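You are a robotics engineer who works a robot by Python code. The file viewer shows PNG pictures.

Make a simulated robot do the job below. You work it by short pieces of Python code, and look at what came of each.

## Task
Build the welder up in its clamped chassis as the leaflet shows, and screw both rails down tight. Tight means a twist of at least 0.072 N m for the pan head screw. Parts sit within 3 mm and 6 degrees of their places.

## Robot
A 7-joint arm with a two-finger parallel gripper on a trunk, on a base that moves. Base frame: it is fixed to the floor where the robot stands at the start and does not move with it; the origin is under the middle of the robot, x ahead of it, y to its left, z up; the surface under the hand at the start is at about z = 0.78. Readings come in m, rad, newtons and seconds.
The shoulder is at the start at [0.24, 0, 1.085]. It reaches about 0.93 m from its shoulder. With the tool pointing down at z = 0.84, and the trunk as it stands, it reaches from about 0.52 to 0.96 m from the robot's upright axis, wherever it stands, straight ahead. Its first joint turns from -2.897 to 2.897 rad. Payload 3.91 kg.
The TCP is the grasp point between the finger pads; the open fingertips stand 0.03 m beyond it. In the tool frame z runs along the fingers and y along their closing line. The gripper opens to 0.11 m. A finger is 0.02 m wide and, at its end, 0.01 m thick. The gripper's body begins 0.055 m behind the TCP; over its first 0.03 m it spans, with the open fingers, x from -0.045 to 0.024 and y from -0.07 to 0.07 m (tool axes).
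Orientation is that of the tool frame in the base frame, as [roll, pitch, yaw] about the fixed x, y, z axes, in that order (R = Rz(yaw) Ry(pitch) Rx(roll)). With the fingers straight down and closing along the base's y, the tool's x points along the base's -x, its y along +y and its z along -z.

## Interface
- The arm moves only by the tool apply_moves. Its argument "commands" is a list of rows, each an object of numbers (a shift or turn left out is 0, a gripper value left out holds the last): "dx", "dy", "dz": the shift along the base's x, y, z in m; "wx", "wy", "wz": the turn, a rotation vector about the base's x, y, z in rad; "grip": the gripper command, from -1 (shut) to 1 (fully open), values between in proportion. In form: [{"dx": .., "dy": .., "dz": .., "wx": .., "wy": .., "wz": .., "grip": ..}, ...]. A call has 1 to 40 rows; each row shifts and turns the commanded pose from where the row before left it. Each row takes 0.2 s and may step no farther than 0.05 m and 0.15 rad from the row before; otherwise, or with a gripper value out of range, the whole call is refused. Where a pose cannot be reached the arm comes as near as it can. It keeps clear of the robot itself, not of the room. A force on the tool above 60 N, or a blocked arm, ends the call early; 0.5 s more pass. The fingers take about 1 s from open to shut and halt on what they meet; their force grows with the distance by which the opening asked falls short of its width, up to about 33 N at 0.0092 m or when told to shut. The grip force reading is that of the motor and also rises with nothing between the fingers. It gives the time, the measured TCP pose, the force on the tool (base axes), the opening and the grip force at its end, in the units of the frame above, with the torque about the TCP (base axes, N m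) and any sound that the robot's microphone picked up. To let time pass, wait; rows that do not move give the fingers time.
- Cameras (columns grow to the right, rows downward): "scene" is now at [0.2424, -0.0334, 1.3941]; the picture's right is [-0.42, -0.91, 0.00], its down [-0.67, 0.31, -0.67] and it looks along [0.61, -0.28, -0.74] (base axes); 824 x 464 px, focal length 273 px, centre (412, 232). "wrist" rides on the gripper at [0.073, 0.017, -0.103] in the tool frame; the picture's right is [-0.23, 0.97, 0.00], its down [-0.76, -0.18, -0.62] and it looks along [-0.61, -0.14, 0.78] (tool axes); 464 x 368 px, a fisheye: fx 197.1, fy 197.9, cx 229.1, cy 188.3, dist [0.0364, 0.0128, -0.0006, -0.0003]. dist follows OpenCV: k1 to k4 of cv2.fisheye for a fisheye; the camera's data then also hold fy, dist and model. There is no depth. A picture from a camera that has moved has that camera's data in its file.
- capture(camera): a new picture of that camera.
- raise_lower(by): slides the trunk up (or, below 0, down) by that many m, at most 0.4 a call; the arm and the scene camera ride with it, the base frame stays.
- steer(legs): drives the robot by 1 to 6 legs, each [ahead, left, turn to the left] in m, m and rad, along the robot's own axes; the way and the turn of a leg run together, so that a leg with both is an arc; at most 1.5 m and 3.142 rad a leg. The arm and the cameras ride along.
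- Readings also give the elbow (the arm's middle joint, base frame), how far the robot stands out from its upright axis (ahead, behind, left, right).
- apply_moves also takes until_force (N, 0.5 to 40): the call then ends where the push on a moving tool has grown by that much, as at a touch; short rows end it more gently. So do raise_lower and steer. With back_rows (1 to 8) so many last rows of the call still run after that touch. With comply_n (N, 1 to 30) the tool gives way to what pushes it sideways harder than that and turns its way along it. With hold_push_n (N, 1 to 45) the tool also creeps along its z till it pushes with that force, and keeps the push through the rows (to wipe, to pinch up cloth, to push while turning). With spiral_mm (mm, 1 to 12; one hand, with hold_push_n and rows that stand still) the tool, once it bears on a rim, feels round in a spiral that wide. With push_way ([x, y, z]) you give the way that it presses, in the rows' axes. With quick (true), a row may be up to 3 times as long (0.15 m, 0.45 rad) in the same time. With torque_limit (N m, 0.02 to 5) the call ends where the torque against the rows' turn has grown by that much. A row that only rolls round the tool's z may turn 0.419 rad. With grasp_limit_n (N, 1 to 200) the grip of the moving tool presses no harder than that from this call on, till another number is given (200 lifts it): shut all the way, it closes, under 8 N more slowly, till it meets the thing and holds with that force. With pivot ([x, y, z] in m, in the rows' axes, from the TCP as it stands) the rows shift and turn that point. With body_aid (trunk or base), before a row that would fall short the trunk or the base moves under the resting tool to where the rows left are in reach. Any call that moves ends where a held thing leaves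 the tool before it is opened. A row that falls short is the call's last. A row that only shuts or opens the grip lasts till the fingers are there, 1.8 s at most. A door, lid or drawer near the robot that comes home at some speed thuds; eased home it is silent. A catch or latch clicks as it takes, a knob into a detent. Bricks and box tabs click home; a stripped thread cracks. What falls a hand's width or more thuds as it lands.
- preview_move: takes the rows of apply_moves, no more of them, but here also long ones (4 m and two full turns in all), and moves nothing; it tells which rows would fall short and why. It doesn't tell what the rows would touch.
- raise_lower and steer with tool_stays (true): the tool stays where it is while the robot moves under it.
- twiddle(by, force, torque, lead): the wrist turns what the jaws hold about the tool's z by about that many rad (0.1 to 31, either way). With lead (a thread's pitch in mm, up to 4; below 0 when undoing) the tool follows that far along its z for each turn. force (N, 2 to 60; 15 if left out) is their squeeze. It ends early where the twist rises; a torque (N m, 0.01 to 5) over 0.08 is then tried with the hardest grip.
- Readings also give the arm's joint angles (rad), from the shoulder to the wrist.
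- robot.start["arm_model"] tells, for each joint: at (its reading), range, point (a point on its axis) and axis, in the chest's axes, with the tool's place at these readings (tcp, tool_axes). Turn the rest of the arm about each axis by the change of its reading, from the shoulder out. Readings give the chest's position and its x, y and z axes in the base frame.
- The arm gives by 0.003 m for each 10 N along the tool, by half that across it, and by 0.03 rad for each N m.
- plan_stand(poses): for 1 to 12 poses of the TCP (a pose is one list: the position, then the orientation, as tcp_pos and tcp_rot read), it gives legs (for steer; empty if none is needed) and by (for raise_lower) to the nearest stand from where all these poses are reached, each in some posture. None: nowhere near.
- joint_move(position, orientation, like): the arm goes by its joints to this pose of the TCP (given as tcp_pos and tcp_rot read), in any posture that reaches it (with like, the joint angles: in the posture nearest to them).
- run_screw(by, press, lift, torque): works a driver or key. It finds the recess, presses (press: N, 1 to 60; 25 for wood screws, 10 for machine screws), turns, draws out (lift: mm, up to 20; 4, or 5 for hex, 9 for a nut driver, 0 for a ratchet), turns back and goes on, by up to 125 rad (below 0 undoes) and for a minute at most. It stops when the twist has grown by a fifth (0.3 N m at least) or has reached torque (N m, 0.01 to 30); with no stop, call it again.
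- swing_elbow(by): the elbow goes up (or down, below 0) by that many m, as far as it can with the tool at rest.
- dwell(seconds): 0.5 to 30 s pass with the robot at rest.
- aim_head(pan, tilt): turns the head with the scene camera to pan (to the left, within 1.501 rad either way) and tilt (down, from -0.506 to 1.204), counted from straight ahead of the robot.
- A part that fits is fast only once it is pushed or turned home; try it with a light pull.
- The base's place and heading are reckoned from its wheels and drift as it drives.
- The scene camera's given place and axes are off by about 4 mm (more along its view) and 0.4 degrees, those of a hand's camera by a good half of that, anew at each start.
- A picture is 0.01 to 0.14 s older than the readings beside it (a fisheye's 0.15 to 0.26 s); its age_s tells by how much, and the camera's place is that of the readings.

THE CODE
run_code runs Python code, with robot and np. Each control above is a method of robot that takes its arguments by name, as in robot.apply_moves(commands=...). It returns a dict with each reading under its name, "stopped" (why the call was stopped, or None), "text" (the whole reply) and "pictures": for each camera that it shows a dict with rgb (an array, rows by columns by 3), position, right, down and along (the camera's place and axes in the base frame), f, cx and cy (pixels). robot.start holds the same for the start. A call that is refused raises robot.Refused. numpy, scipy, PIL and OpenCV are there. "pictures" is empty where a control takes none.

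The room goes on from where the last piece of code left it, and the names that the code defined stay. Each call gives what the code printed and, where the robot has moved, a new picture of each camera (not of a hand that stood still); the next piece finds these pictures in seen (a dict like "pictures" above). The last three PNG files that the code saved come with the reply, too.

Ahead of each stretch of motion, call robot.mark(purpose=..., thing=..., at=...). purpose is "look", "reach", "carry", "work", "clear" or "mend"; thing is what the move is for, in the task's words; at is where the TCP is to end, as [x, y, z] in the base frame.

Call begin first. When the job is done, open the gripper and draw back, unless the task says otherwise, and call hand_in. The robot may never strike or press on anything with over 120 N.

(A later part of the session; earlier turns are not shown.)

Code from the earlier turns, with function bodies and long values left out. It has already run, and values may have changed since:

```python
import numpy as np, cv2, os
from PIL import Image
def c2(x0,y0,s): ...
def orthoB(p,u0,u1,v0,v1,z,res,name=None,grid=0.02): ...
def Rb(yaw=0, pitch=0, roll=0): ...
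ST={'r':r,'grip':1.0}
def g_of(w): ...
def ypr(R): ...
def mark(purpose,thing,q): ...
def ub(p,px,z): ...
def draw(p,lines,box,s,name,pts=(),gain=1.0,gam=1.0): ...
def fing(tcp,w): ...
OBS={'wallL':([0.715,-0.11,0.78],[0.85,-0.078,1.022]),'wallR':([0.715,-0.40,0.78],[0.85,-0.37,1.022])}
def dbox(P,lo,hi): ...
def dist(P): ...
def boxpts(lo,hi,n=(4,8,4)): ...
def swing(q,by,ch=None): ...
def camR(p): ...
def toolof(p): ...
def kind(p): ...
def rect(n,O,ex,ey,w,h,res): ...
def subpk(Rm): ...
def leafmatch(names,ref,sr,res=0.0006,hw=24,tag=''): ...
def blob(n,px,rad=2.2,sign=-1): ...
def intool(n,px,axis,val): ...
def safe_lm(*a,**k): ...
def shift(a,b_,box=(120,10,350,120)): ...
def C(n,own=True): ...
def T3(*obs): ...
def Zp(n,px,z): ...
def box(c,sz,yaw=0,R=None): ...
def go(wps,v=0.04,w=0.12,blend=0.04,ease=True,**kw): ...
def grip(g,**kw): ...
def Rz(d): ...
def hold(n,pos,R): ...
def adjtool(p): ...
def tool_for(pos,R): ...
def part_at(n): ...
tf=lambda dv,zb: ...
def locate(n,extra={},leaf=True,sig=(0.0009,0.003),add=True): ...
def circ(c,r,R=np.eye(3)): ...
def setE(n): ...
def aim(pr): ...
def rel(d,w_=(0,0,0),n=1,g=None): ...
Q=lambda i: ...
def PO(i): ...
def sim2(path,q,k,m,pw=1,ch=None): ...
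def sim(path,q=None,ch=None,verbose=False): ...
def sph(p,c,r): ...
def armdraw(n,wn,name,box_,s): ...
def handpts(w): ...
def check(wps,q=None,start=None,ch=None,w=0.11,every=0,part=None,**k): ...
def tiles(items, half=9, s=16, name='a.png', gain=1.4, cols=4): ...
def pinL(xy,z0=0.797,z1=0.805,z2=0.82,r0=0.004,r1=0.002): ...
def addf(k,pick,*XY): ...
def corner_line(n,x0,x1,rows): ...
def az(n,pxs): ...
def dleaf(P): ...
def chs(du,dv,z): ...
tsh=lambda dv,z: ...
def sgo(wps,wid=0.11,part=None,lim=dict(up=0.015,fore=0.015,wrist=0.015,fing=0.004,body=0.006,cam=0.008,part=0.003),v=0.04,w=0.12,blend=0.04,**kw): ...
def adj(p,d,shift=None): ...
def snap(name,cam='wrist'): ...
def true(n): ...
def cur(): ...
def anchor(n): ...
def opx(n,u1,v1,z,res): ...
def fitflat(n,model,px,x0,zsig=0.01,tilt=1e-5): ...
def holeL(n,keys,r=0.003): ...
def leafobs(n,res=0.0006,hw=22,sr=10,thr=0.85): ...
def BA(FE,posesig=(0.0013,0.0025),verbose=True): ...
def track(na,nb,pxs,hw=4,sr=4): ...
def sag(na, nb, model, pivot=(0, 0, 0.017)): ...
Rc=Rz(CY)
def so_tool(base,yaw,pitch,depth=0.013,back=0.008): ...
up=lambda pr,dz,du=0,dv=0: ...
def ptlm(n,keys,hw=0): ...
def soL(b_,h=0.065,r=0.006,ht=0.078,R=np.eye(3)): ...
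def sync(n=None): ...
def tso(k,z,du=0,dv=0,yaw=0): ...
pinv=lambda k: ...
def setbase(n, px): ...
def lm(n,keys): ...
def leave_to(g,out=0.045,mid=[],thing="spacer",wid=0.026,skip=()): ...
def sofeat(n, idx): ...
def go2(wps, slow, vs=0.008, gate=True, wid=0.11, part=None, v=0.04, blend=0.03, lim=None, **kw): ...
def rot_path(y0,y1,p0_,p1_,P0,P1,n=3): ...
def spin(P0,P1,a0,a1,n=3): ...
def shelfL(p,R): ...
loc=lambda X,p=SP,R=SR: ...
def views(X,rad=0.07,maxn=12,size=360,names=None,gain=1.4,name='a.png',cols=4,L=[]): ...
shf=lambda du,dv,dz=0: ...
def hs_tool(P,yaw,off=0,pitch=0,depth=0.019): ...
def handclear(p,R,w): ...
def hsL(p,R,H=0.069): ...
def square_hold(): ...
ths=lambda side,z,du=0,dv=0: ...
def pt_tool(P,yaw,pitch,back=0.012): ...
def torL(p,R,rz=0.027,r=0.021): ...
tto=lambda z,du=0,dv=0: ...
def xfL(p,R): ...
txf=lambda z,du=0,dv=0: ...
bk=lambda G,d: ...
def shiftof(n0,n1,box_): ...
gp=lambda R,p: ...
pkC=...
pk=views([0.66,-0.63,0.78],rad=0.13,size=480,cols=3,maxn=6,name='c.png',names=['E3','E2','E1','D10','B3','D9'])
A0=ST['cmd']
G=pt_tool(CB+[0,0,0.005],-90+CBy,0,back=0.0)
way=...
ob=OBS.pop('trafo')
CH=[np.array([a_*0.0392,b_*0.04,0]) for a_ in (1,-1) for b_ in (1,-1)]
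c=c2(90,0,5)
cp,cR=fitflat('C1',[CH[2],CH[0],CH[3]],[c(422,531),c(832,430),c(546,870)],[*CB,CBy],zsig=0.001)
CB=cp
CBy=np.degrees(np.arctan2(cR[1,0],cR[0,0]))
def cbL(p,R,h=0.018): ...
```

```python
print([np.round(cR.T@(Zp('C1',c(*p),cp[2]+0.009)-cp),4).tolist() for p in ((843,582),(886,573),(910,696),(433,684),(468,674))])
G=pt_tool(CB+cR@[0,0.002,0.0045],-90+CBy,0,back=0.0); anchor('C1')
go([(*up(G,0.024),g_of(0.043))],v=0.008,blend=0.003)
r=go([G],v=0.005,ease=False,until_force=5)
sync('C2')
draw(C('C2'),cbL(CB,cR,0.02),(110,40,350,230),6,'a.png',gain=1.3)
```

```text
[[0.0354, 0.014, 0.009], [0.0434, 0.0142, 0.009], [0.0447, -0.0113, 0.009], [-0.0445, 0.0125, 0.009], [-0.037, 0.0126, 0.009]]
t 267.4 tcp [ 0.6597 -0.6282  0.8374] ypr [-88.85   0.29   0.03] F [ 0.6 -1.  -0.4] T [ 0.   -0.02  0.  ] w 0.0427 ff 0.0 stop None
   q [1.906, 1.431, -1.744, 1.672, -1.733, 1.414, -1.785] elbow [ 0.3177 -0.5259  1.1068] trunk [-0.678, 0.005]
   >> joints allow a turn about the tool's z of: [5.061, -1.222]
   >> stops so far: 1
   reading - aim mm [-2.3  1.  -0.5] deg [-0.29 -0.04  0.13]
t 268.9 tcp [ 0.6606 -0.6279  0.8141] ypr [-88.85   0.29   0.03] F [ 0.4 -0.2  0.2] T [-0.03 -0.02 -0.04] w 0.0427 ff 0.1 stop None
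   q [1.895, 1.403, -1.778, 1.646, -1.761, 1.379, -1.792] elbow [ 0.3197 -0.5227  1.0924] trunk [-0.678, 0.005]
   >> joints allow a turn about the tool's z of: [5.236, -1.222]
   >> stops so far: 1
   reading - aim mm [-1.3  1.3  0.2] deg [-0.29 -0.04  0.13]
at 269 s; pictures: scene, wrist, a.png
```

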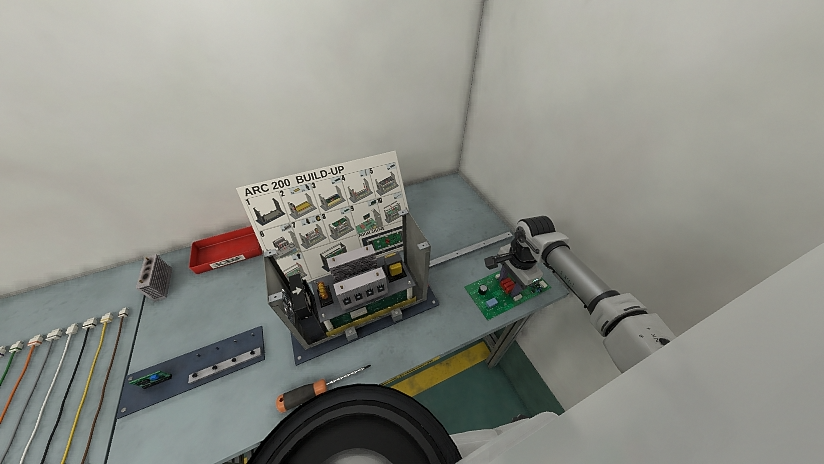

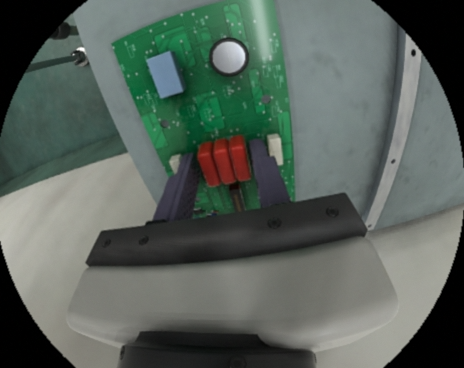

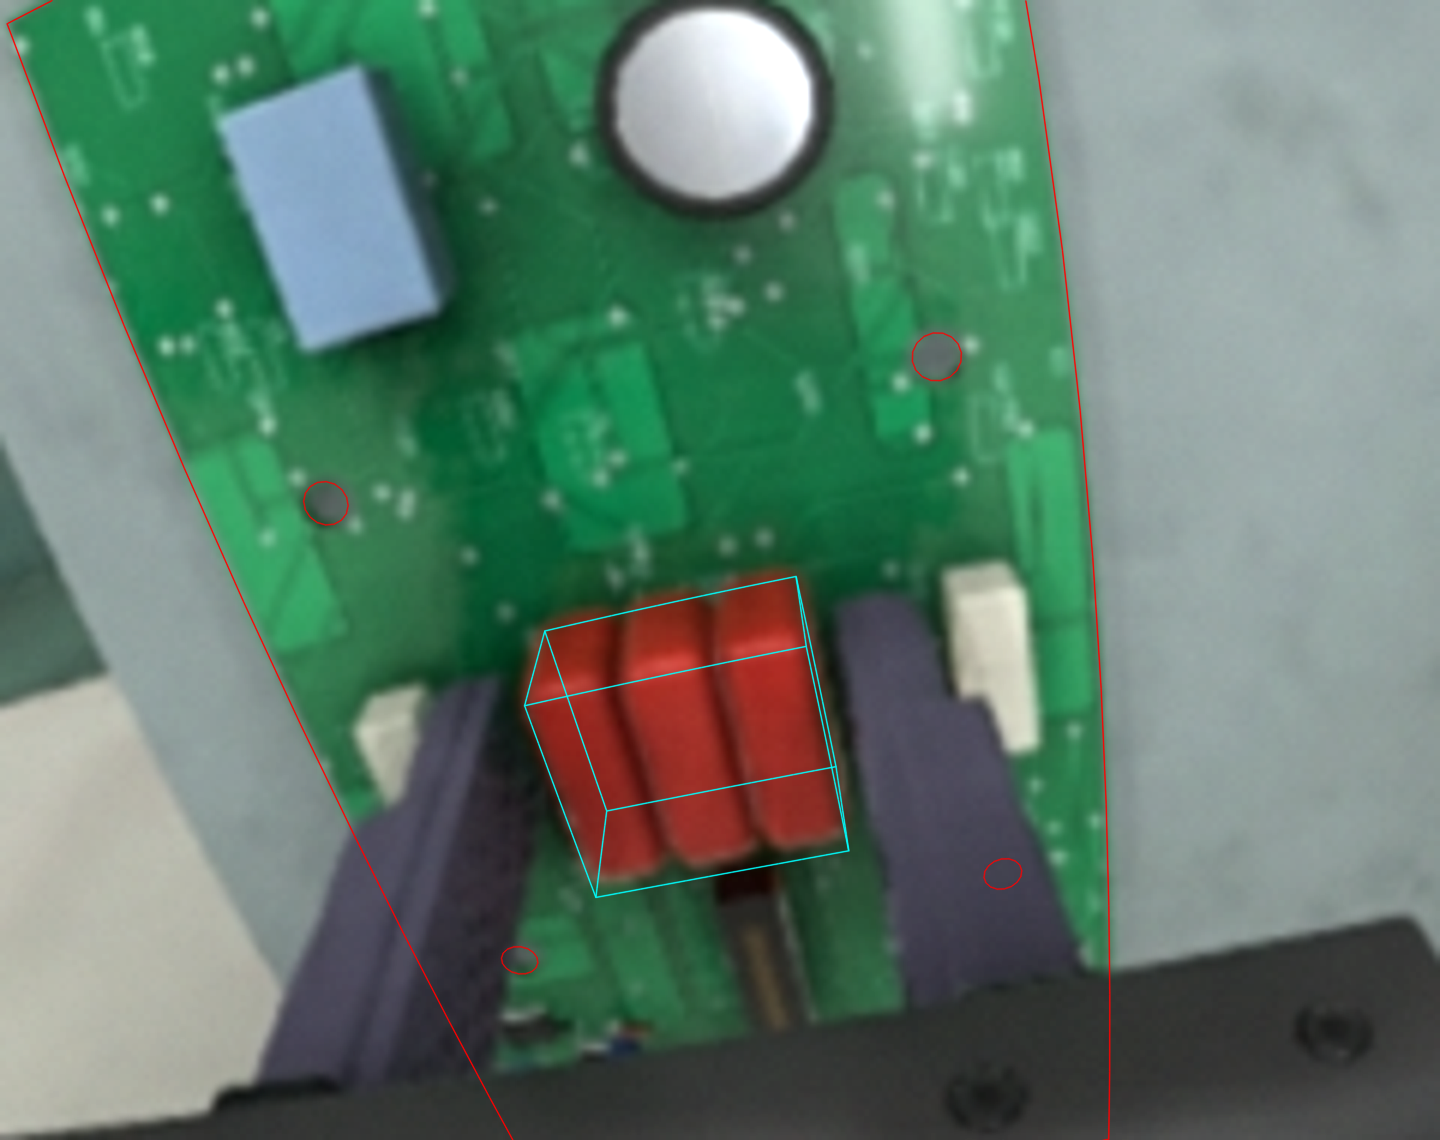

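```python
grip(-1)
sync('C3'); anchor('C3'); A0=ST['cmd']
mark("carry","control board",shf(0,0.0095,0.108))
go([up(A0,0.03)],v=0.009)
sync('C4'); print(shiftof('C3','C4',(150,30,275,130)))
hold('C3',CB,cR)
draw(C('C4'),cbL(*part_at('C4'),0.02),(110,40,350,230),6,'a.png',gain=1.3)
```

```text
t 269.6 tcp [ 0.6605 -0.6279  0.8142] ypr [-88.85   0.29   0.03] F [ 0.2  0.2 -0.2] T [ 0.01 -0.11  0.02] w 0.0348 ff 32.9 stop None
   q [1.897, 1.403, -1.777, 1.646, -1.761, 1.379, -1.792] elbow [ 0.3197 -0.5227  1.0924] trunk [-0.678, 0.005]
   >> mean force: [0.32, -0.04, -0.16]
   >> joints allow a turn about the tool's z of: [5.236, -1.222]
   >> stops so far: 1
t 271.0 tcp [ 0.6611 -0.6292  0.8445] ypr [-88.85   0.29   0.03] F [ 0.8 -0.3 -1.8] T [ 0.    0.   -0.03] w 0.0348 ff 32.9 stop None
   q [1.901, 1.445, -1.742, 1.672, -1.719, 1.415, -1.784] elbow [ 0.3215 -0.5274  1.1111] trunk [-0.678, 0.005]
   >> joints allow a turn about the tool's z of: [5.061, -1.222]
   >> stops so far: 1
   reading - aim mm [ 0.1 -0.3  0.8] deg [-0.02 -0.01  0.09]
(0.994, array([ 0.09, -0.03], dtype=float32))
at 271 s; pictures: scene, wrist, a.png
```

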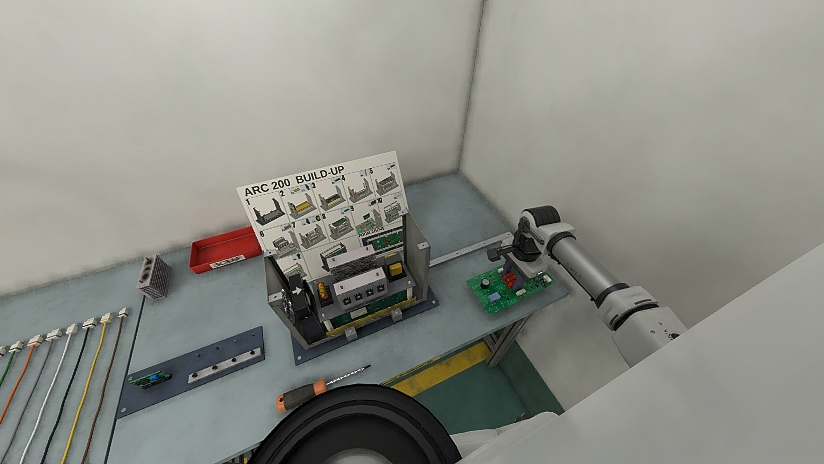

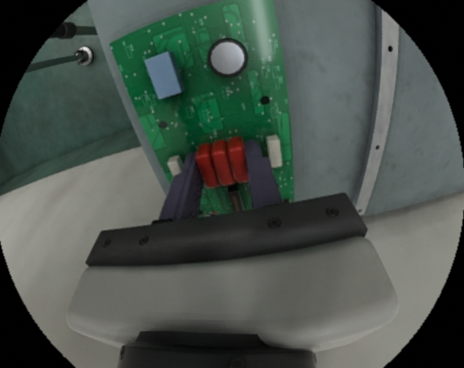

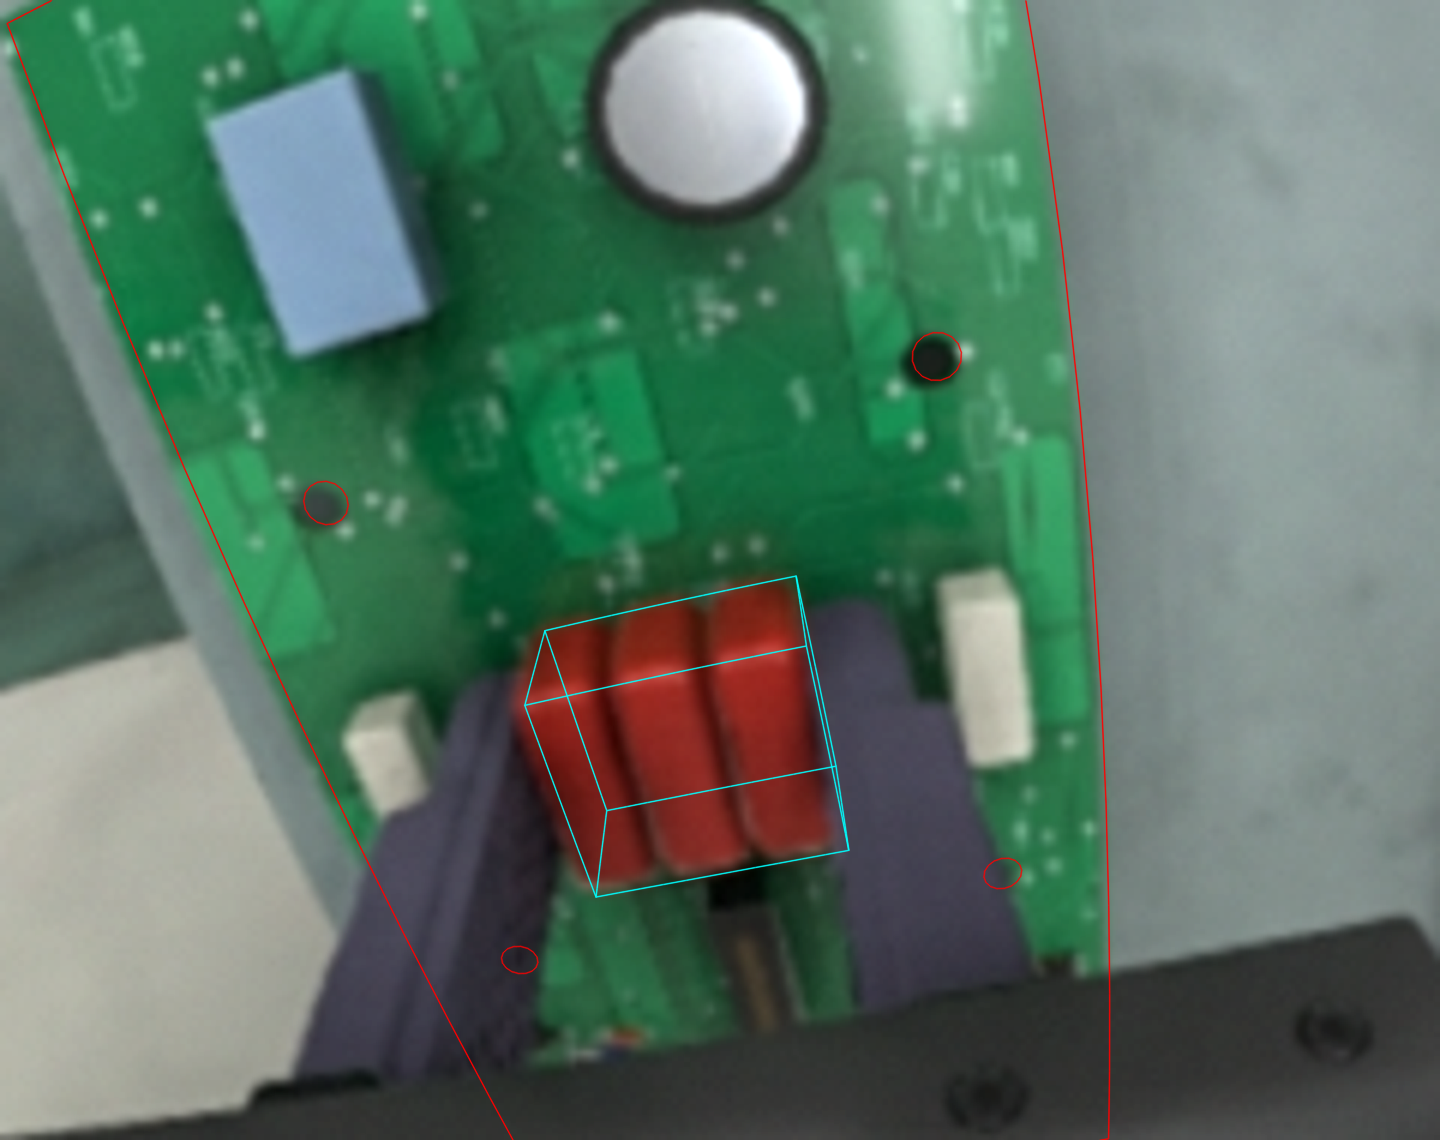

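```python
c=c2(110,40,6)
d2=[(111,215),(160,203),(167,346),(297,477),(355,525),(469,555),(505,611),(617,316),(579,155),(743,254),(773,292),(971,345),(901,382),(923,433),(961,476),(764,538),(1075,731),(1095,821),(1058,856)]
d4=[(99,218),(149,207),(156,350),(286,483),(345,531),(459,561),(496,618),(609,322),(571,159),(736,260),(766,297),(966,351),(895,388),(916,440),(955,484),(757,546),(1068,740),(1089,829),(1053,865)]
p2,R2=fitflat('C2',[CH[2],CH[0],CH[3]],[c(325,503),c(936,356),c(519,959)],[*CB,CBy],zsig=0.001)
DOT=np.array([R2.T@(Zp('C2',c(*p),p2[2])-p2) for p in d2])
pp,pR=part_at('C4'); p4,R4=fitflat('C4',DOT,[c(*p) for p in d4],[*pp,CBy],zsig=0.001,tilt=0.01)
hold('C4',p4,R4); print(ST['held'][0])
CBP=np.r_[boxpts([-0.0565,-0.112,-0.002],[0.0565,0.112,0.012],(6,12,2))]
tcb=lambda z,du=0,dv=0:tool_for(shf(du,0.0075+dv)*[1,1,0]+[0,0,z],Rc)
way=[tool_for([0.67,-0.62,0.93],Rz(1)),tool_for([0.70,-0.56,1.075],Rc),tcb(1.08,dv=-0.03),tcb(1.055,dv=0.004),tcb(1.0,dv=0.003)]
go2(way,[tcb(0.978)],vs=0.008,wid=0.035,part=CBP,blend=0.02,v=0.03)
sync('C5'); locate('C5',{},add=False); pp,pR=part_at('C5'); print(pp,ypr(pR),shf(0,0.0075))
HPIN=[[shf(h[0],0.0075+h[1],0.072),shf(h[0],0.0075+h[1],0.081)] for h in CH]
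draw(C('C5'),cbL(pp,pR,0.02)+[(L,(255,255,0)) for L in HPIN],(110,40,350,230),6,'a.png',gain=1.3,pts=pp+DOT@pR.T)
```

```text
C2 pose [ 0.6619 -0.631   0.7792] yaw 1.02 tilt [ 0. -0.] res [ 0.03 -0.07 -0.04  0.    0.01  0.09]
C4 pose [ 0.661  -0.6311  0.8111] yaw 0.80 tilt [-0.03  0.07] res [ 0.1   0.07 -0.03 -0.09 -0.02  0.09  0.09 -0.05 -0.02  0.01  0.08  0.09 -0.05 -0.02 -0.05 -0.08 -0.05  0.   -0.02 -0.12  0.01  0.11 -0.06  0.1  -0.01  0.11
  0.16  0.01  0.02 -0.1  -0.09 -0.12  0.18 -0.08 -0.01  0.1  -0.23 -0.08]
[-0.0022 -0.0004  0.033 ]
rows 25 min {'up': 0.208, 'fore': 0.13, 'wrist': 0.125, 'fing': 0.019, 'body': 0.097, 'cam': 0.085, 'part': 0.014} maxerr 0.0000 qend [ 1.29  1.75 -1.5   2.2  -1.39  1.53 -0.64] el [ 0.536 -0.505  1.227]
t 276.9 tcp [ 0.7785 -0.2403  1.0106] ypr [-89.83  -0.11  -0.09] F [-0.1 -0.4 -2.6] T [ 0.01  0.03 -0.01] w 0.0348 ff 33.2 stop None
   q [1.295, 1.82, -1.548, 2.197, -1.351, 1.443, -0.668] elbow [ 0.5334 -0.5011  1.2553] trunk [-0.678, 0.005]
   >> joints allow a turn about the tool's z of: [2.094, -2.269]
   >> stops so far: 1
   reading - aim mm [-1.8 -0.8 -0.4]
C5 leaf 38 rms 0.10 {}
   tool [ 0.7808 -0.2392  1.0129] [-89.94   0.04   0.08] corr mm [-0.8  0.5  0.9] deg [ 0.03 -0.24 -0.03] ('true-aim mm', array([0.5, 0.4, 1.9]), array([0.26, 0.  , 0.22]))
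[ 0.7804 -0.2414  0.9799] [179.7726   0.0026 179.7408] [ 0.78   -0.2419  0.8818]
at 277 s; pictures: scene, wrist, a.png
```

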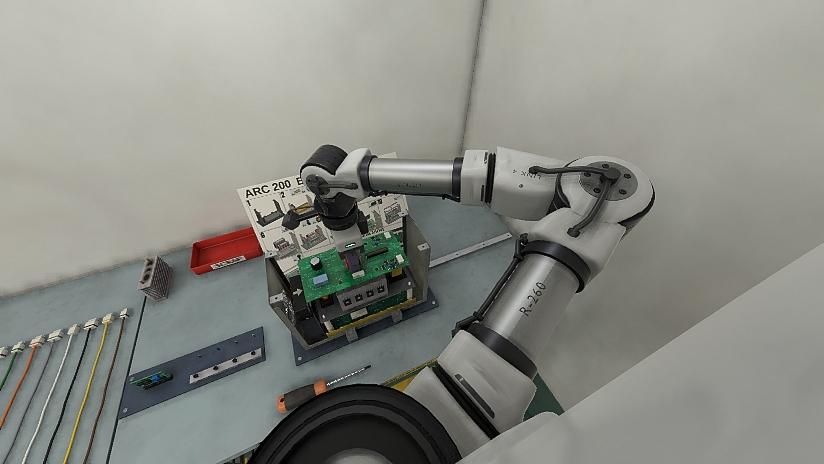

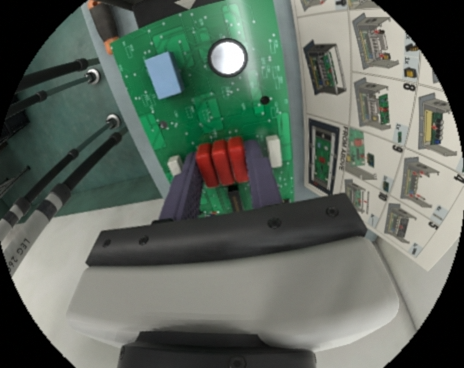

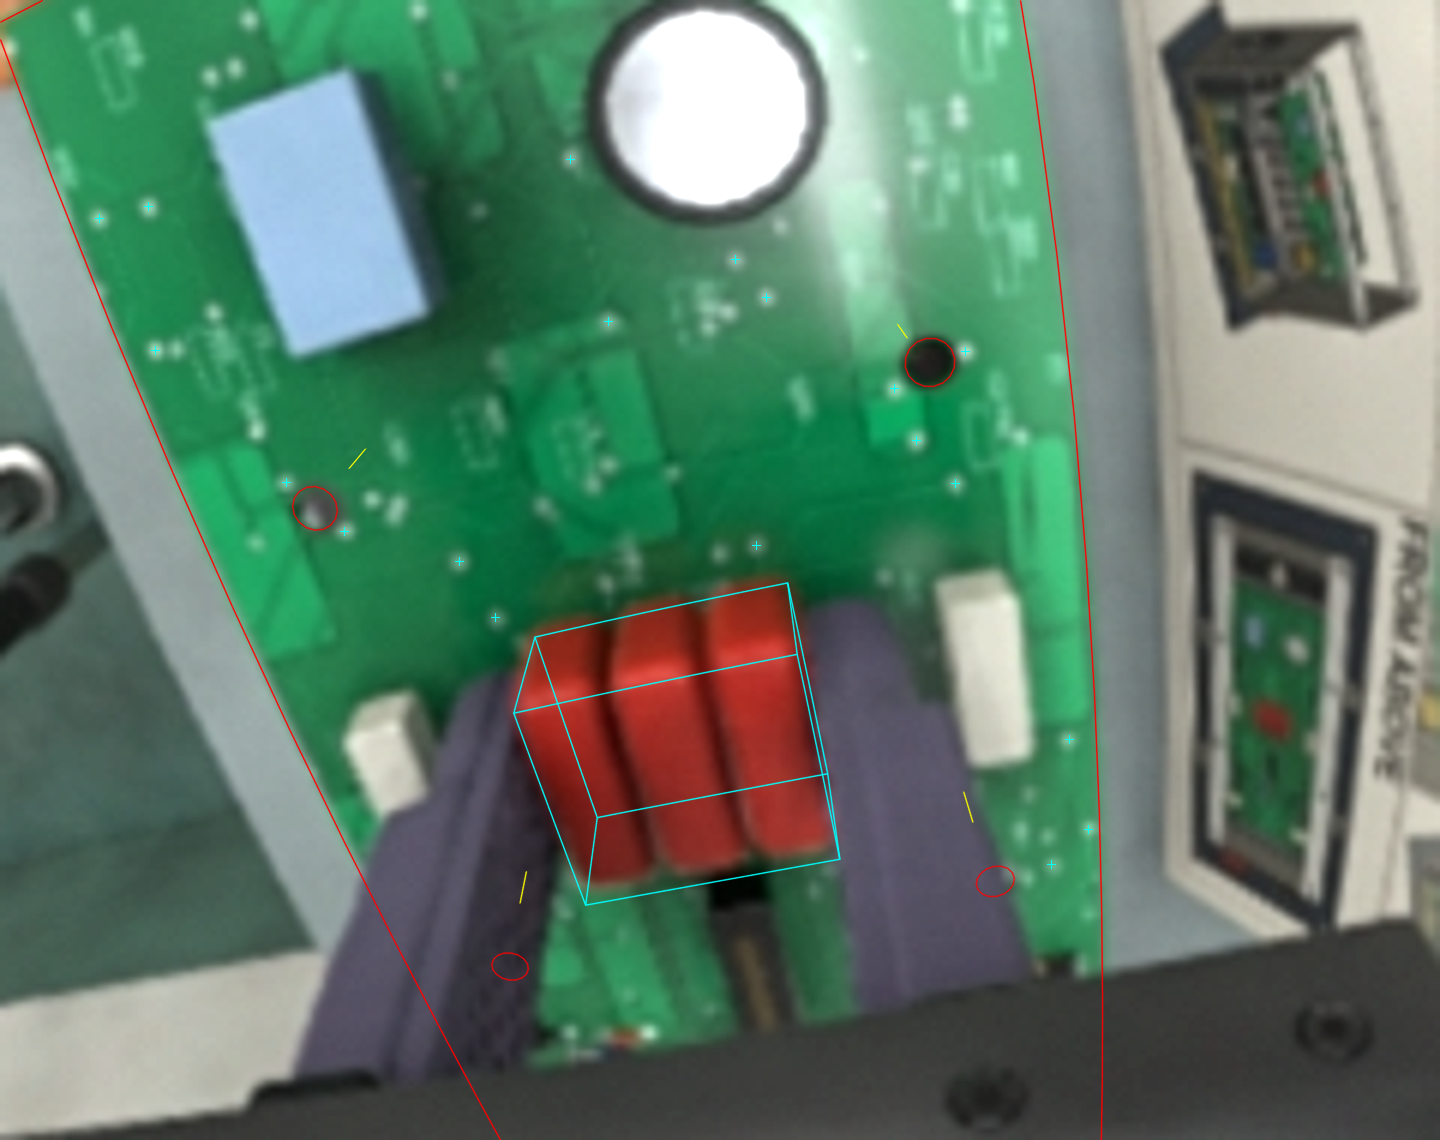

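```python
it=[]
for i,ns in ((0,('T4','T6','H7')),(2,('T4','T6','T5')),(1,('X14','X15','H11')),(3,('X14','X15','H11'))):
    for n in ns: it.append((n,(HPIN[i][0]+HPIN[i][1])/2,[HPIN[i],circ(HPIN[i][0],0.002,np.eye(3))]))
pk=tiles(it,half=14,s=12,cols=3,gain=1.1)
```

```text
at 277 s; pictures: a.png
```

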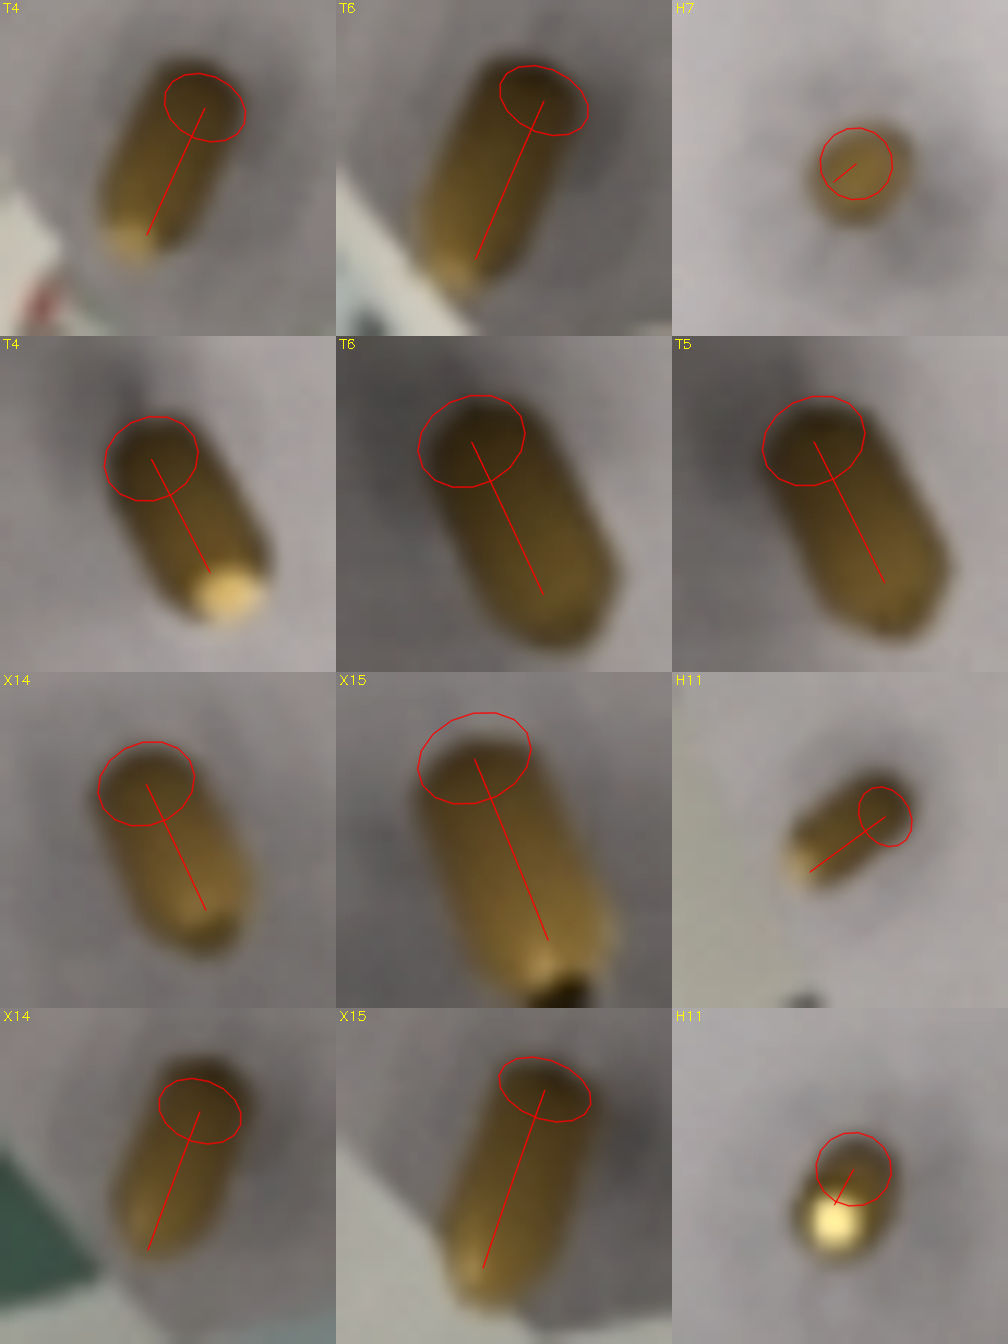

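```python
anchor('C5')
r=go([tcb(0.97,du=0.0001),tcb(0.949,du=0.0001)],v=0.003,blend=0.0005,ease=False,until_force=7); ST['cmd']=None
sync('C6'); locate('C6',{},add=False); pp,pR=part_at('C6'); print(pp,ypr(pR),shf(0,0.0075))
draw(C('C6'),cbL(pp,pR,0.02)+[(L,(255,255,0)) for L in HPIN],(110,40,350,230),6,'a.png',gain=1.3,pts=pp+DOT@pR.T)
```

```text
t 279.6 tcp [ 0.7793 -0.2396  0.9884] ypr [-89.89   0.23  -0.03] F [-0.3 -0.2 -0.2] T [-0.01 -0.01  0.  ] w 0.0348 ff 32.8 stop stopped in row 11: the force on the tool changed by as much as was asked; the commanded pose now lies on the row's line, as far along as the tool got
   q [1.285, 1.799, -1.602, 2.206, -1.407, 1.414, -0.656] elbow [ 0.538  -0.5013  1.2445] trunk [-0.681, 0.001]
   >> joints allow a turn about the tool's z of: [3.316, -2.269]
   >> stops so far: 1
   >> stopped in row 11: the force on the tool changed by as much as was asked; the commanded pose now lies on the row's line, as far along as the tool got
C6 leaf 38 rms 0.07 {}
   tool [ 0.7804 -0.2394  0.989 ] [-89.97   0.29   0.21] corr mm [-1.1 -0.1 -0.6] deg [ 0.   -0.12 -0.09] 
[ 0.7801 -0.2417  0.956 ] [179.7416  -0.1267 179.9908] [ 0.78   -0.2419  0.8818]
at 280 s; pictures: scene, wrist, a.png
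```

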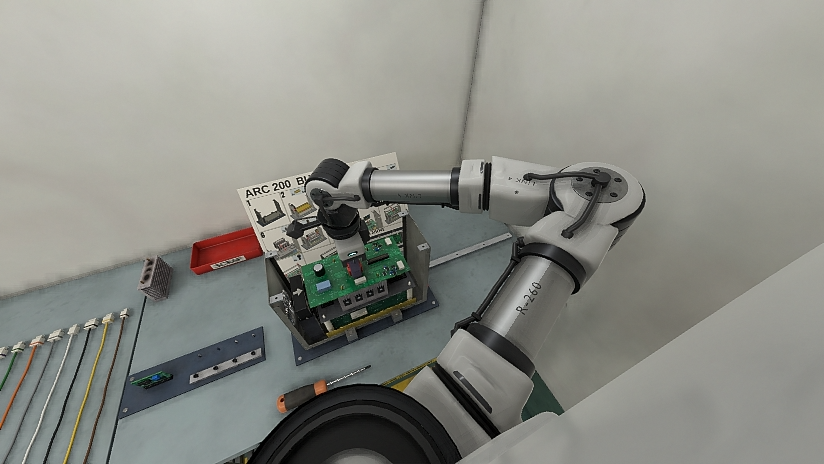

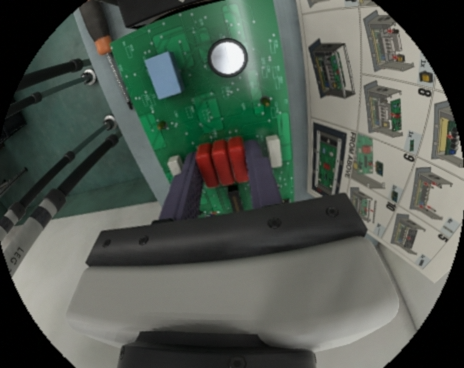

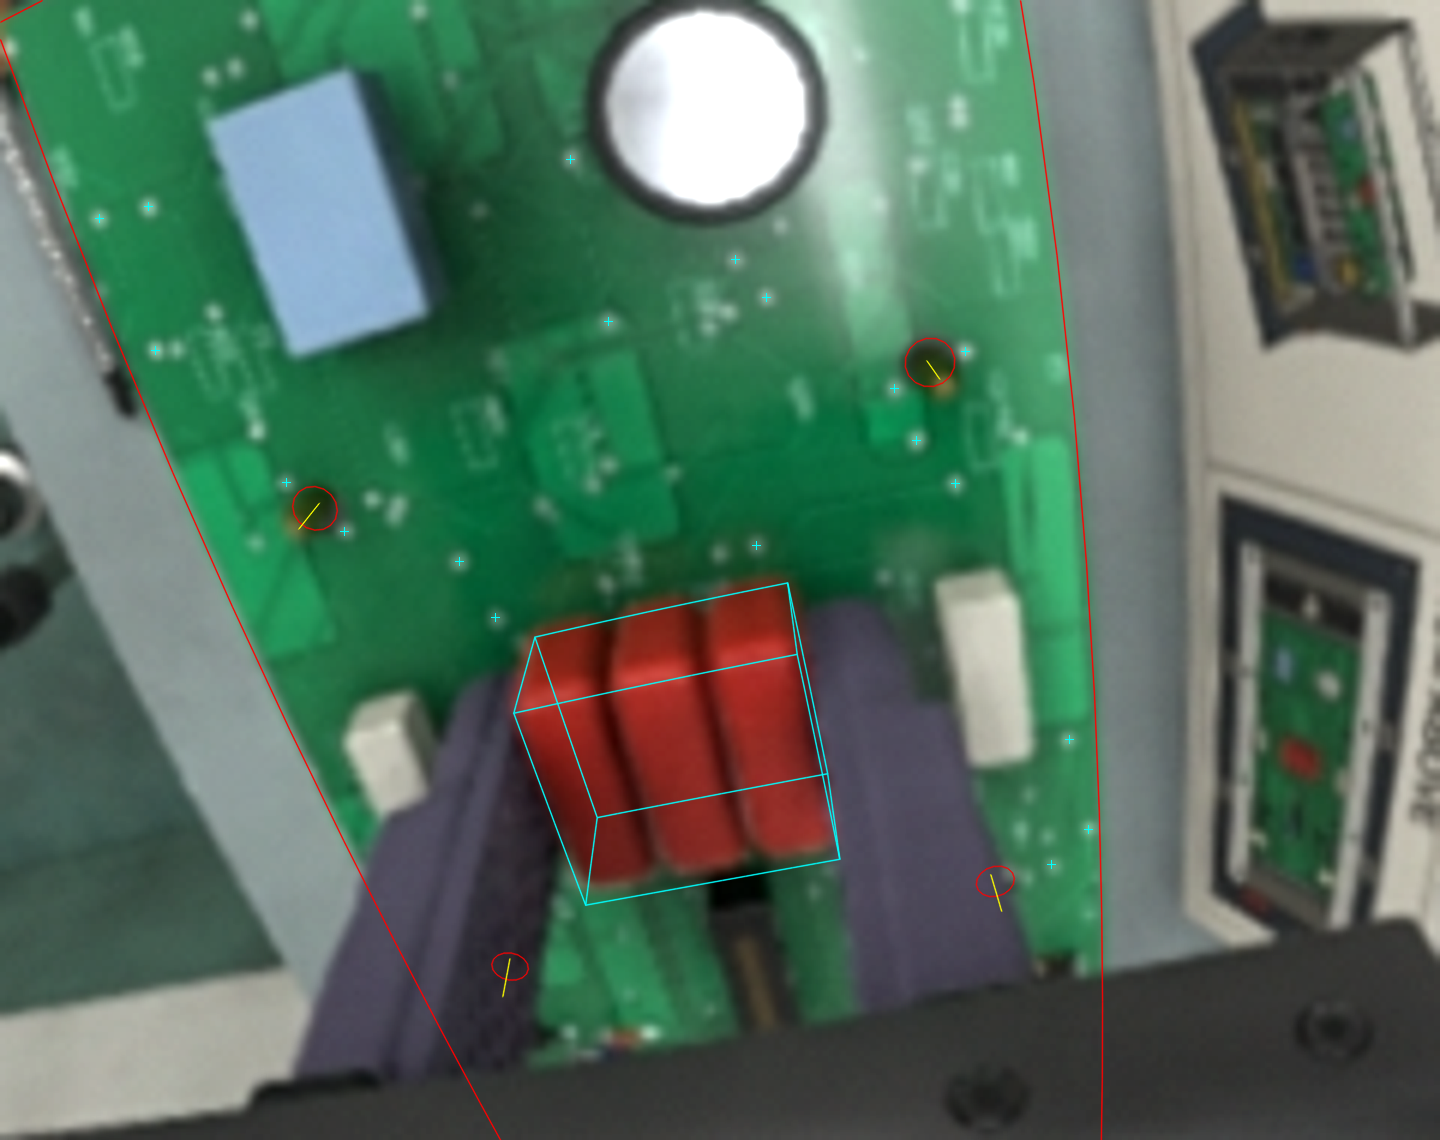

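```python
CBp,CBR=part_at('C6'); CBp=CBp.copy()
pkK=views([0.79,0.245,0.80],rad=0.045,size=360,cols=4,maxn=12,name='a.png')
SL0=CB+cR@[0,-0.058,0.005]
pkS=views(SL0,rad=0.04,size=480,cols=3,maxn=6,name='b.png',names=['C1','C2','T1','E1','E2','B2','B4','S5'])
```

```text
at 280 s; pictures: a.png, b.png
```

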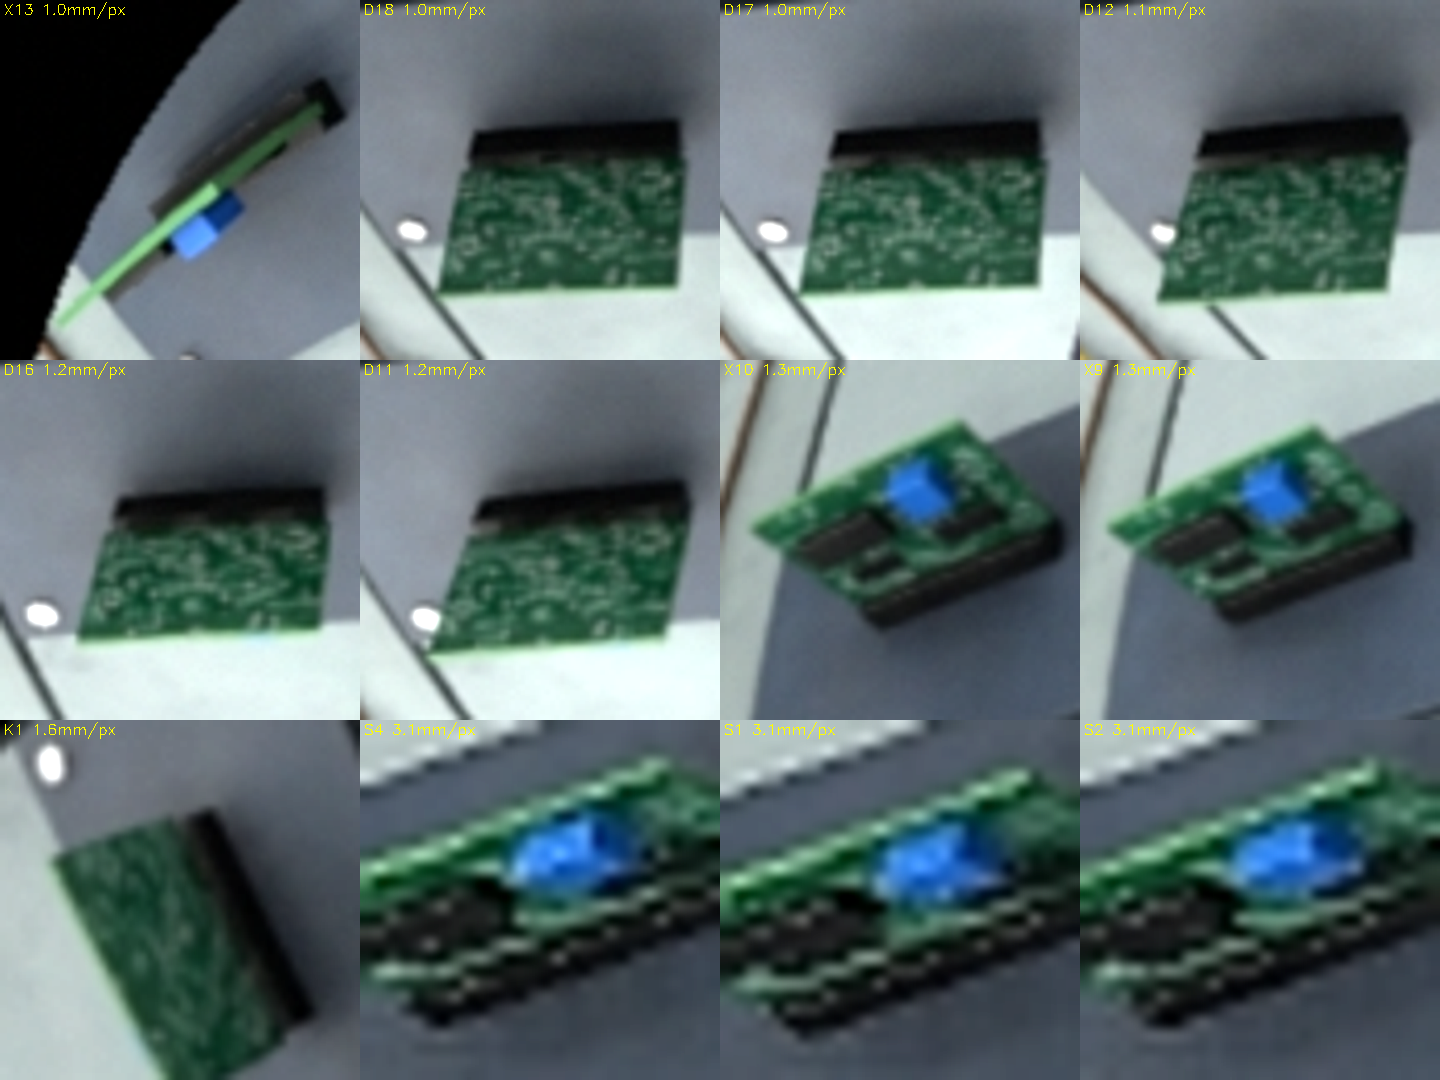

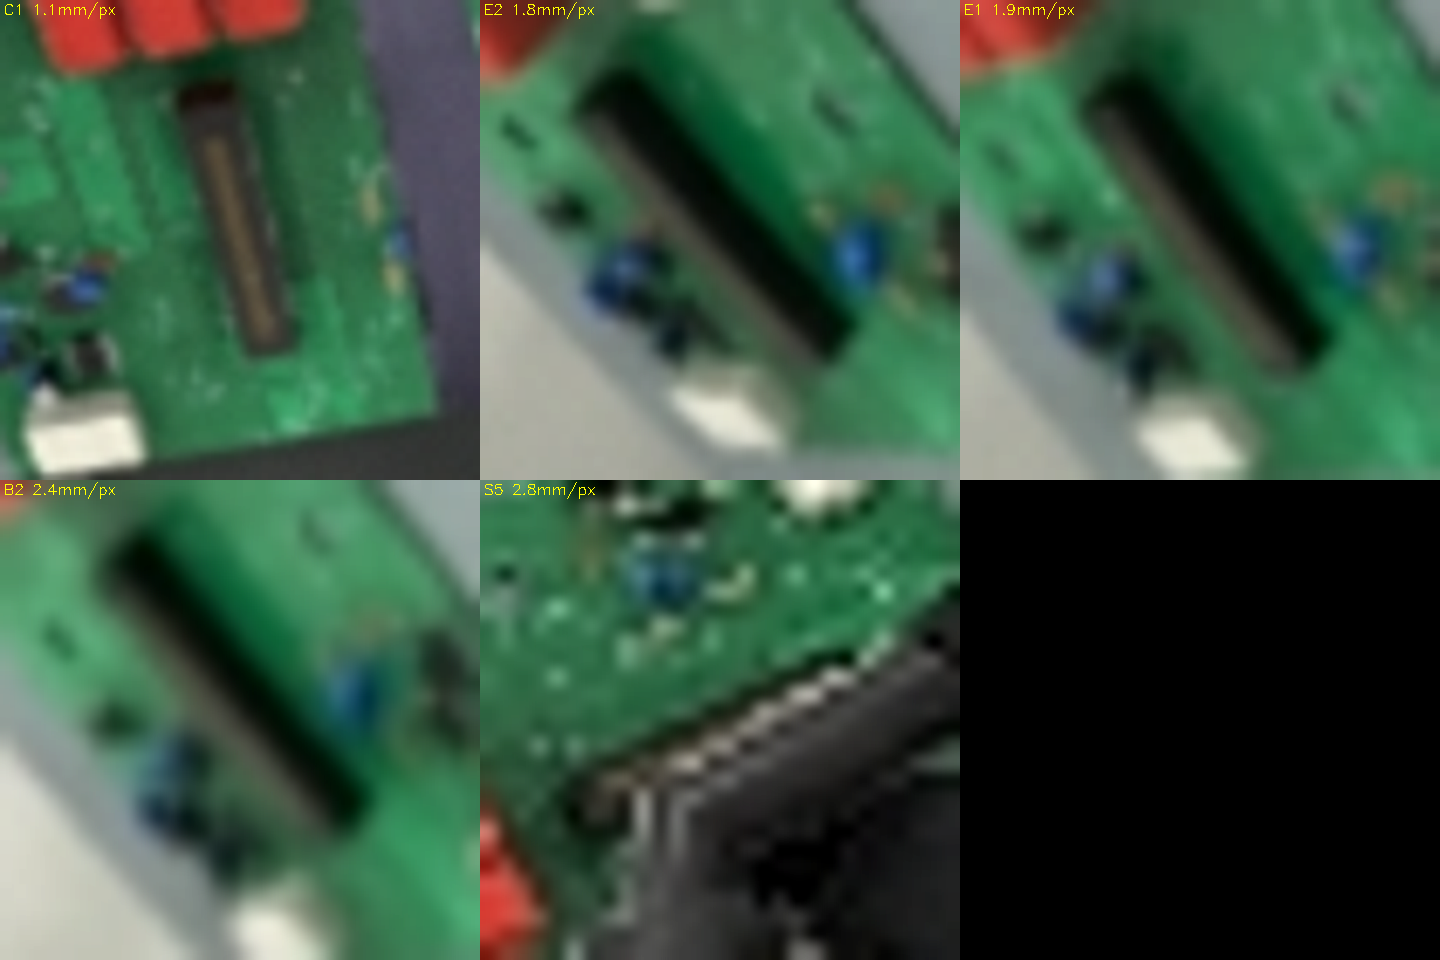

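```python
kl=T3(*[pkK(*p) for p in [(439,294),(800,295),(1157,302),(78,643),(429,656),(751,525),(1107,527),(52,863),(55,327)]])
kr=T3(*[pkK(*p) for p in [(678,288),(1039,287),(1388,291),(320,632),(665,638),(958,420),(1316,425),(215,186)]])
hl=T3(*[pkK(*p) for p in [(475,131),(835,131),(1203,131),(118,497),(217,809)]])
hr=T3(*[pkK(*p) for p in [(679,121),(1038,120),(1402,114),(325,489),(316,1012),(322,77)]])
print('holder near',Zp(*pkK(880,631),0.7854),Zp(*pkK(1063,552),0.7854),Zp(*pkK(347,115),0.7854))
def onplane(n,px,P0,N):
    a_,b_=Zp(n,px,0.70),Zp(n,px,0.85); t=(P0-a_)@N/((b_-a_)@N); return a_+t*(b_-a_)
N=np.cross(kl-kr,[0,0,1]); N/=np.linalg.norm(N); N*=np.sign(N[0]); KM=(kl+kr)/2
for nm,p in dict(bl=(465,168),br=(686,158),hold_top_l=(468,160)).items(): print(nm,onplane(*pkK(*p),KM,N))
for nm,p in dict(chipTL=(800,528),chipTR=(866,500),blueTL=(893,462),blueTR=(928,450)).items(): print(nm,onplane(*pkK(*p),KM,N)-KM)
print('blue',T3(pkK(205,225),pkK(918,492),pkK(1274,492))-KM)
print('slot')
for z in (0.0,0.008):
    print(z,[np.round(cR.T@(Zp(*pkS(*p),cp[2]+z)-cp),4).tolist() for p in ([(178,90),(233,79)] if z==0 else [(183,122),(238,108),(249,359),(296,349),(212,142),(270,335)])])
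print(cR.T@(T3(pkS(296,349),pkS(1303,372),pkS(828,362))-cp),cR.T@(T3(pkS(183,122),pkS(1082,103),pkS(575,112))-cp))
```

```text
[0.7873 0.2665 0.8268] [[0.27, 0.41], [-0.04, 0.45], [1.13, 0.31], [-0.62, 0.35], [0.3, 0.15], [0.27, 0.39], [0.75, -0.54], [-2.2, -1.43], [0.74, -3.83]]
[0.7865 0.2112 0.8269] [[0.22, -0.05], [-0.05, 0.21], [-0.0, 0.2], [-0.34, 0.46], [0.14, 0.39], [-0.06, 0.66], [-0.08, 0.16], [-0.31, -2.36]]
[0.799  0.2608 0.79  ] [[0.51, -0.04], [0.31, 0.22], [-0.23, 0.3], [0.25, -1.06], [-0.67, -0.33]]
[0.7918 0.2135 0.7838] [[0.19, -0.15], [0.23, 0.18], [0.54, -0.0], [-0.66, -0.23], [-1.04, -0.23], [0.65, -1.57]]
holder near [0.7836 0.2645 0.7854] [0.7845 0.2126 0.7854] [0.7818 0.2132 0.7854]
bl [0.7873 0.2679 0.7911]
br [0.7865 0.2121 0.7911]
hold_top_l [0.7873 0.2677 0.7886]
chipTL [ 0.0003  0.0193 -0.0063]
chipTR [ 0.      0.0015 -0.0075]
blueTL [-0.0001 -0.0104 -0.0018]
blueTR [-0.0002 -0.0184 -0.0028]
[0.781  0.2254 0.8203] [[0.53, -0.4], [-0.39, -0.04], [-0.03, -0.04]]
blue [-0.0059 -0.0135 -0.0066]
slot
0.0 [[-0.0046, -0.0299, -0.0], [0.0042, -0.0299, -0.0]]
0.008 [[-0.004, -0.031, 0.008], [0.0046, -0.0304, 0.008], [-0.004, -0.0803, 0.008], [0.0044, -0.0799, 0.008], [-0.0005, -0.0355, 0.008], [0.0006, -0.0757, 0.008]]
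[ 0.6678 -0.7095  0.7878] [[-0.18, -0.66], [-0.01, 0.19], [0.1, 0.29]]
[ 0.6585 -0.6603  0.7864] [[-0.38, -1.93], [-0.18, 1.11], [0.45, 0.11]]
[ 0.0044 -0.0785  0.0084] [-0.004  -0.0291  0.0071]
at 280 s; pictures: none, as the robot has not moved
```

```python
KP,KY=np.array([0.7869,0.239,0.8268]),-0.8      # middle of the card's top edge
anchor('C6'); A0=ST['cmd']
G=pt_tool(KP+Rz(KY)@[0,0.0065,-0.016],-90+KY,0,back=0.0)
way=[up(A0,0.04),(np.array([0.78,-0.18,1.09]),Rb(-90,0),g_of(0.03)),(np.array([0.783,0.03,1.09]),Rb(-90,0)),(np.array([0.787,0.225,0.98]),Rb(-90.8,0)),up(G,0.07)]
OBS.pop('card'); check(way+[up(G,0.035),G],w=0.03)
mark("clear","control board",A0[0]+[0,0,0.04])
grip(g_of(0.043))
sync('C7'); locate('C7',{},add=False)
mark("reach","card",G[0])
go2(way,[up(G,0.035)],vs=0.01,wid=0.036,blend=0.03)
OBS['cboard']=([0.723,-0.354,0.95],[0.837,-0.129,0.967]); OBS['red']=([0.762,-0.258,0.95],[0.798,-0.225,0.978]); OBS['cbcap']=([0.745,-0.18,0.95],[0.81,-0.15,0.985])
sync('Q1')
def cardL(p,R): return [[p+R@np.array(x) for x in ([0,0.0275,0],[0,-0.0275,0],[0,-0.0275,-0.034],[0,-0.021,-0.034],[0,-0.021,-0.041],[0,0.021,-0.041],[0,0.021,-0.034],[0,0.0275,-0.034],[0,0.0275,0])]]
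def slotL(p,R): return [(L,(0,200,255)) for L in box(p+R@[0,0,0.004],[0.0087,0.05,0.008],R=R)]
draw(C('Q1'),cardL(KP,Rz(KY))+slotL(KP*[1,1,0]+[0,0,0.7854],Rz(KY)),(160,60,290,200),9,'a.png',gain=1.5)
```

```text
rows 20 min {'up': 0.053, 'fore': 0.061, 'wrist': 0.187, 'fing': 0.004, 'body': 0.089, 'cam': 0.072} maxerr 0.0000 qend [-0.1   1.52 -1.83  1.45 -1.59  1.31  0.02] el [ 0.753 -0.102  1.139]
t 280.4 tcp [ 0.7783 -0.2395  0.9884] ypr [-89.89   0.23  -0.03] F [ 0.2 -0.2 -1.3] T [ 0.   -0.01  0.  ] w 0.043 ff 0.0 stop None
   q [1.286, 1.799, -1.6, 2.21, -1.407, 1.414, -0.653] elbow [ 0.538  -0.5013  1.2445] trunk [-0.681, 0.001]
   >> mean force: [0.17, 0.13, 0.31]
   >> joints allow a turn about the tool's z of: [3.316, -2.269]
   >> stops so far: 1
C7 leaf 38 rms 0.08 {}
   tool [ 0.7797 -0.2391  0.9893] [-89.97   0.22   0.09] corr mm [-1.8  0.2 -0.6] deg [ 0.01 -0.05 -0.07] ('true-aim mm', array([-0.7,  0.2,  0.3]), array([0.07, 0.12, 0.  ]))
rows 19 min {'up': 0.072, 'fore': 0.082, 'wrist': 0.187, 'fing': 0.005, 'body': 0.089, 'cam': 0.072} maxerr 0.0000 qend [-0.09  1.57 -1.79  1.48 -1.55  1.35  0.02] el [ 0.755 -0.106  1.158]
t 285.1 tcp [0.7836 0.2449 0.8753] ypr [-90.97  -0.    -0.26] F [-0.3  0.5  0.2] T [ 0.   -0.01 -0.01] w 0.0296 ff 0.0 stop None
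   q [-0.094, 1.614, -1.838, 1.485, -1.501, 1.309, 0.023] elbow [ 0.7565 -0.1036  1.1708] trunk [-0.681, 0.001]
   >> joints allow a turn about the tool's z of: [2.967, -2.967]
   >> stops so far: 1
   reading - aim mm [-3.4 -0.6 -0.5]
at 285 s; pictures: scene, wrist, a.png
```

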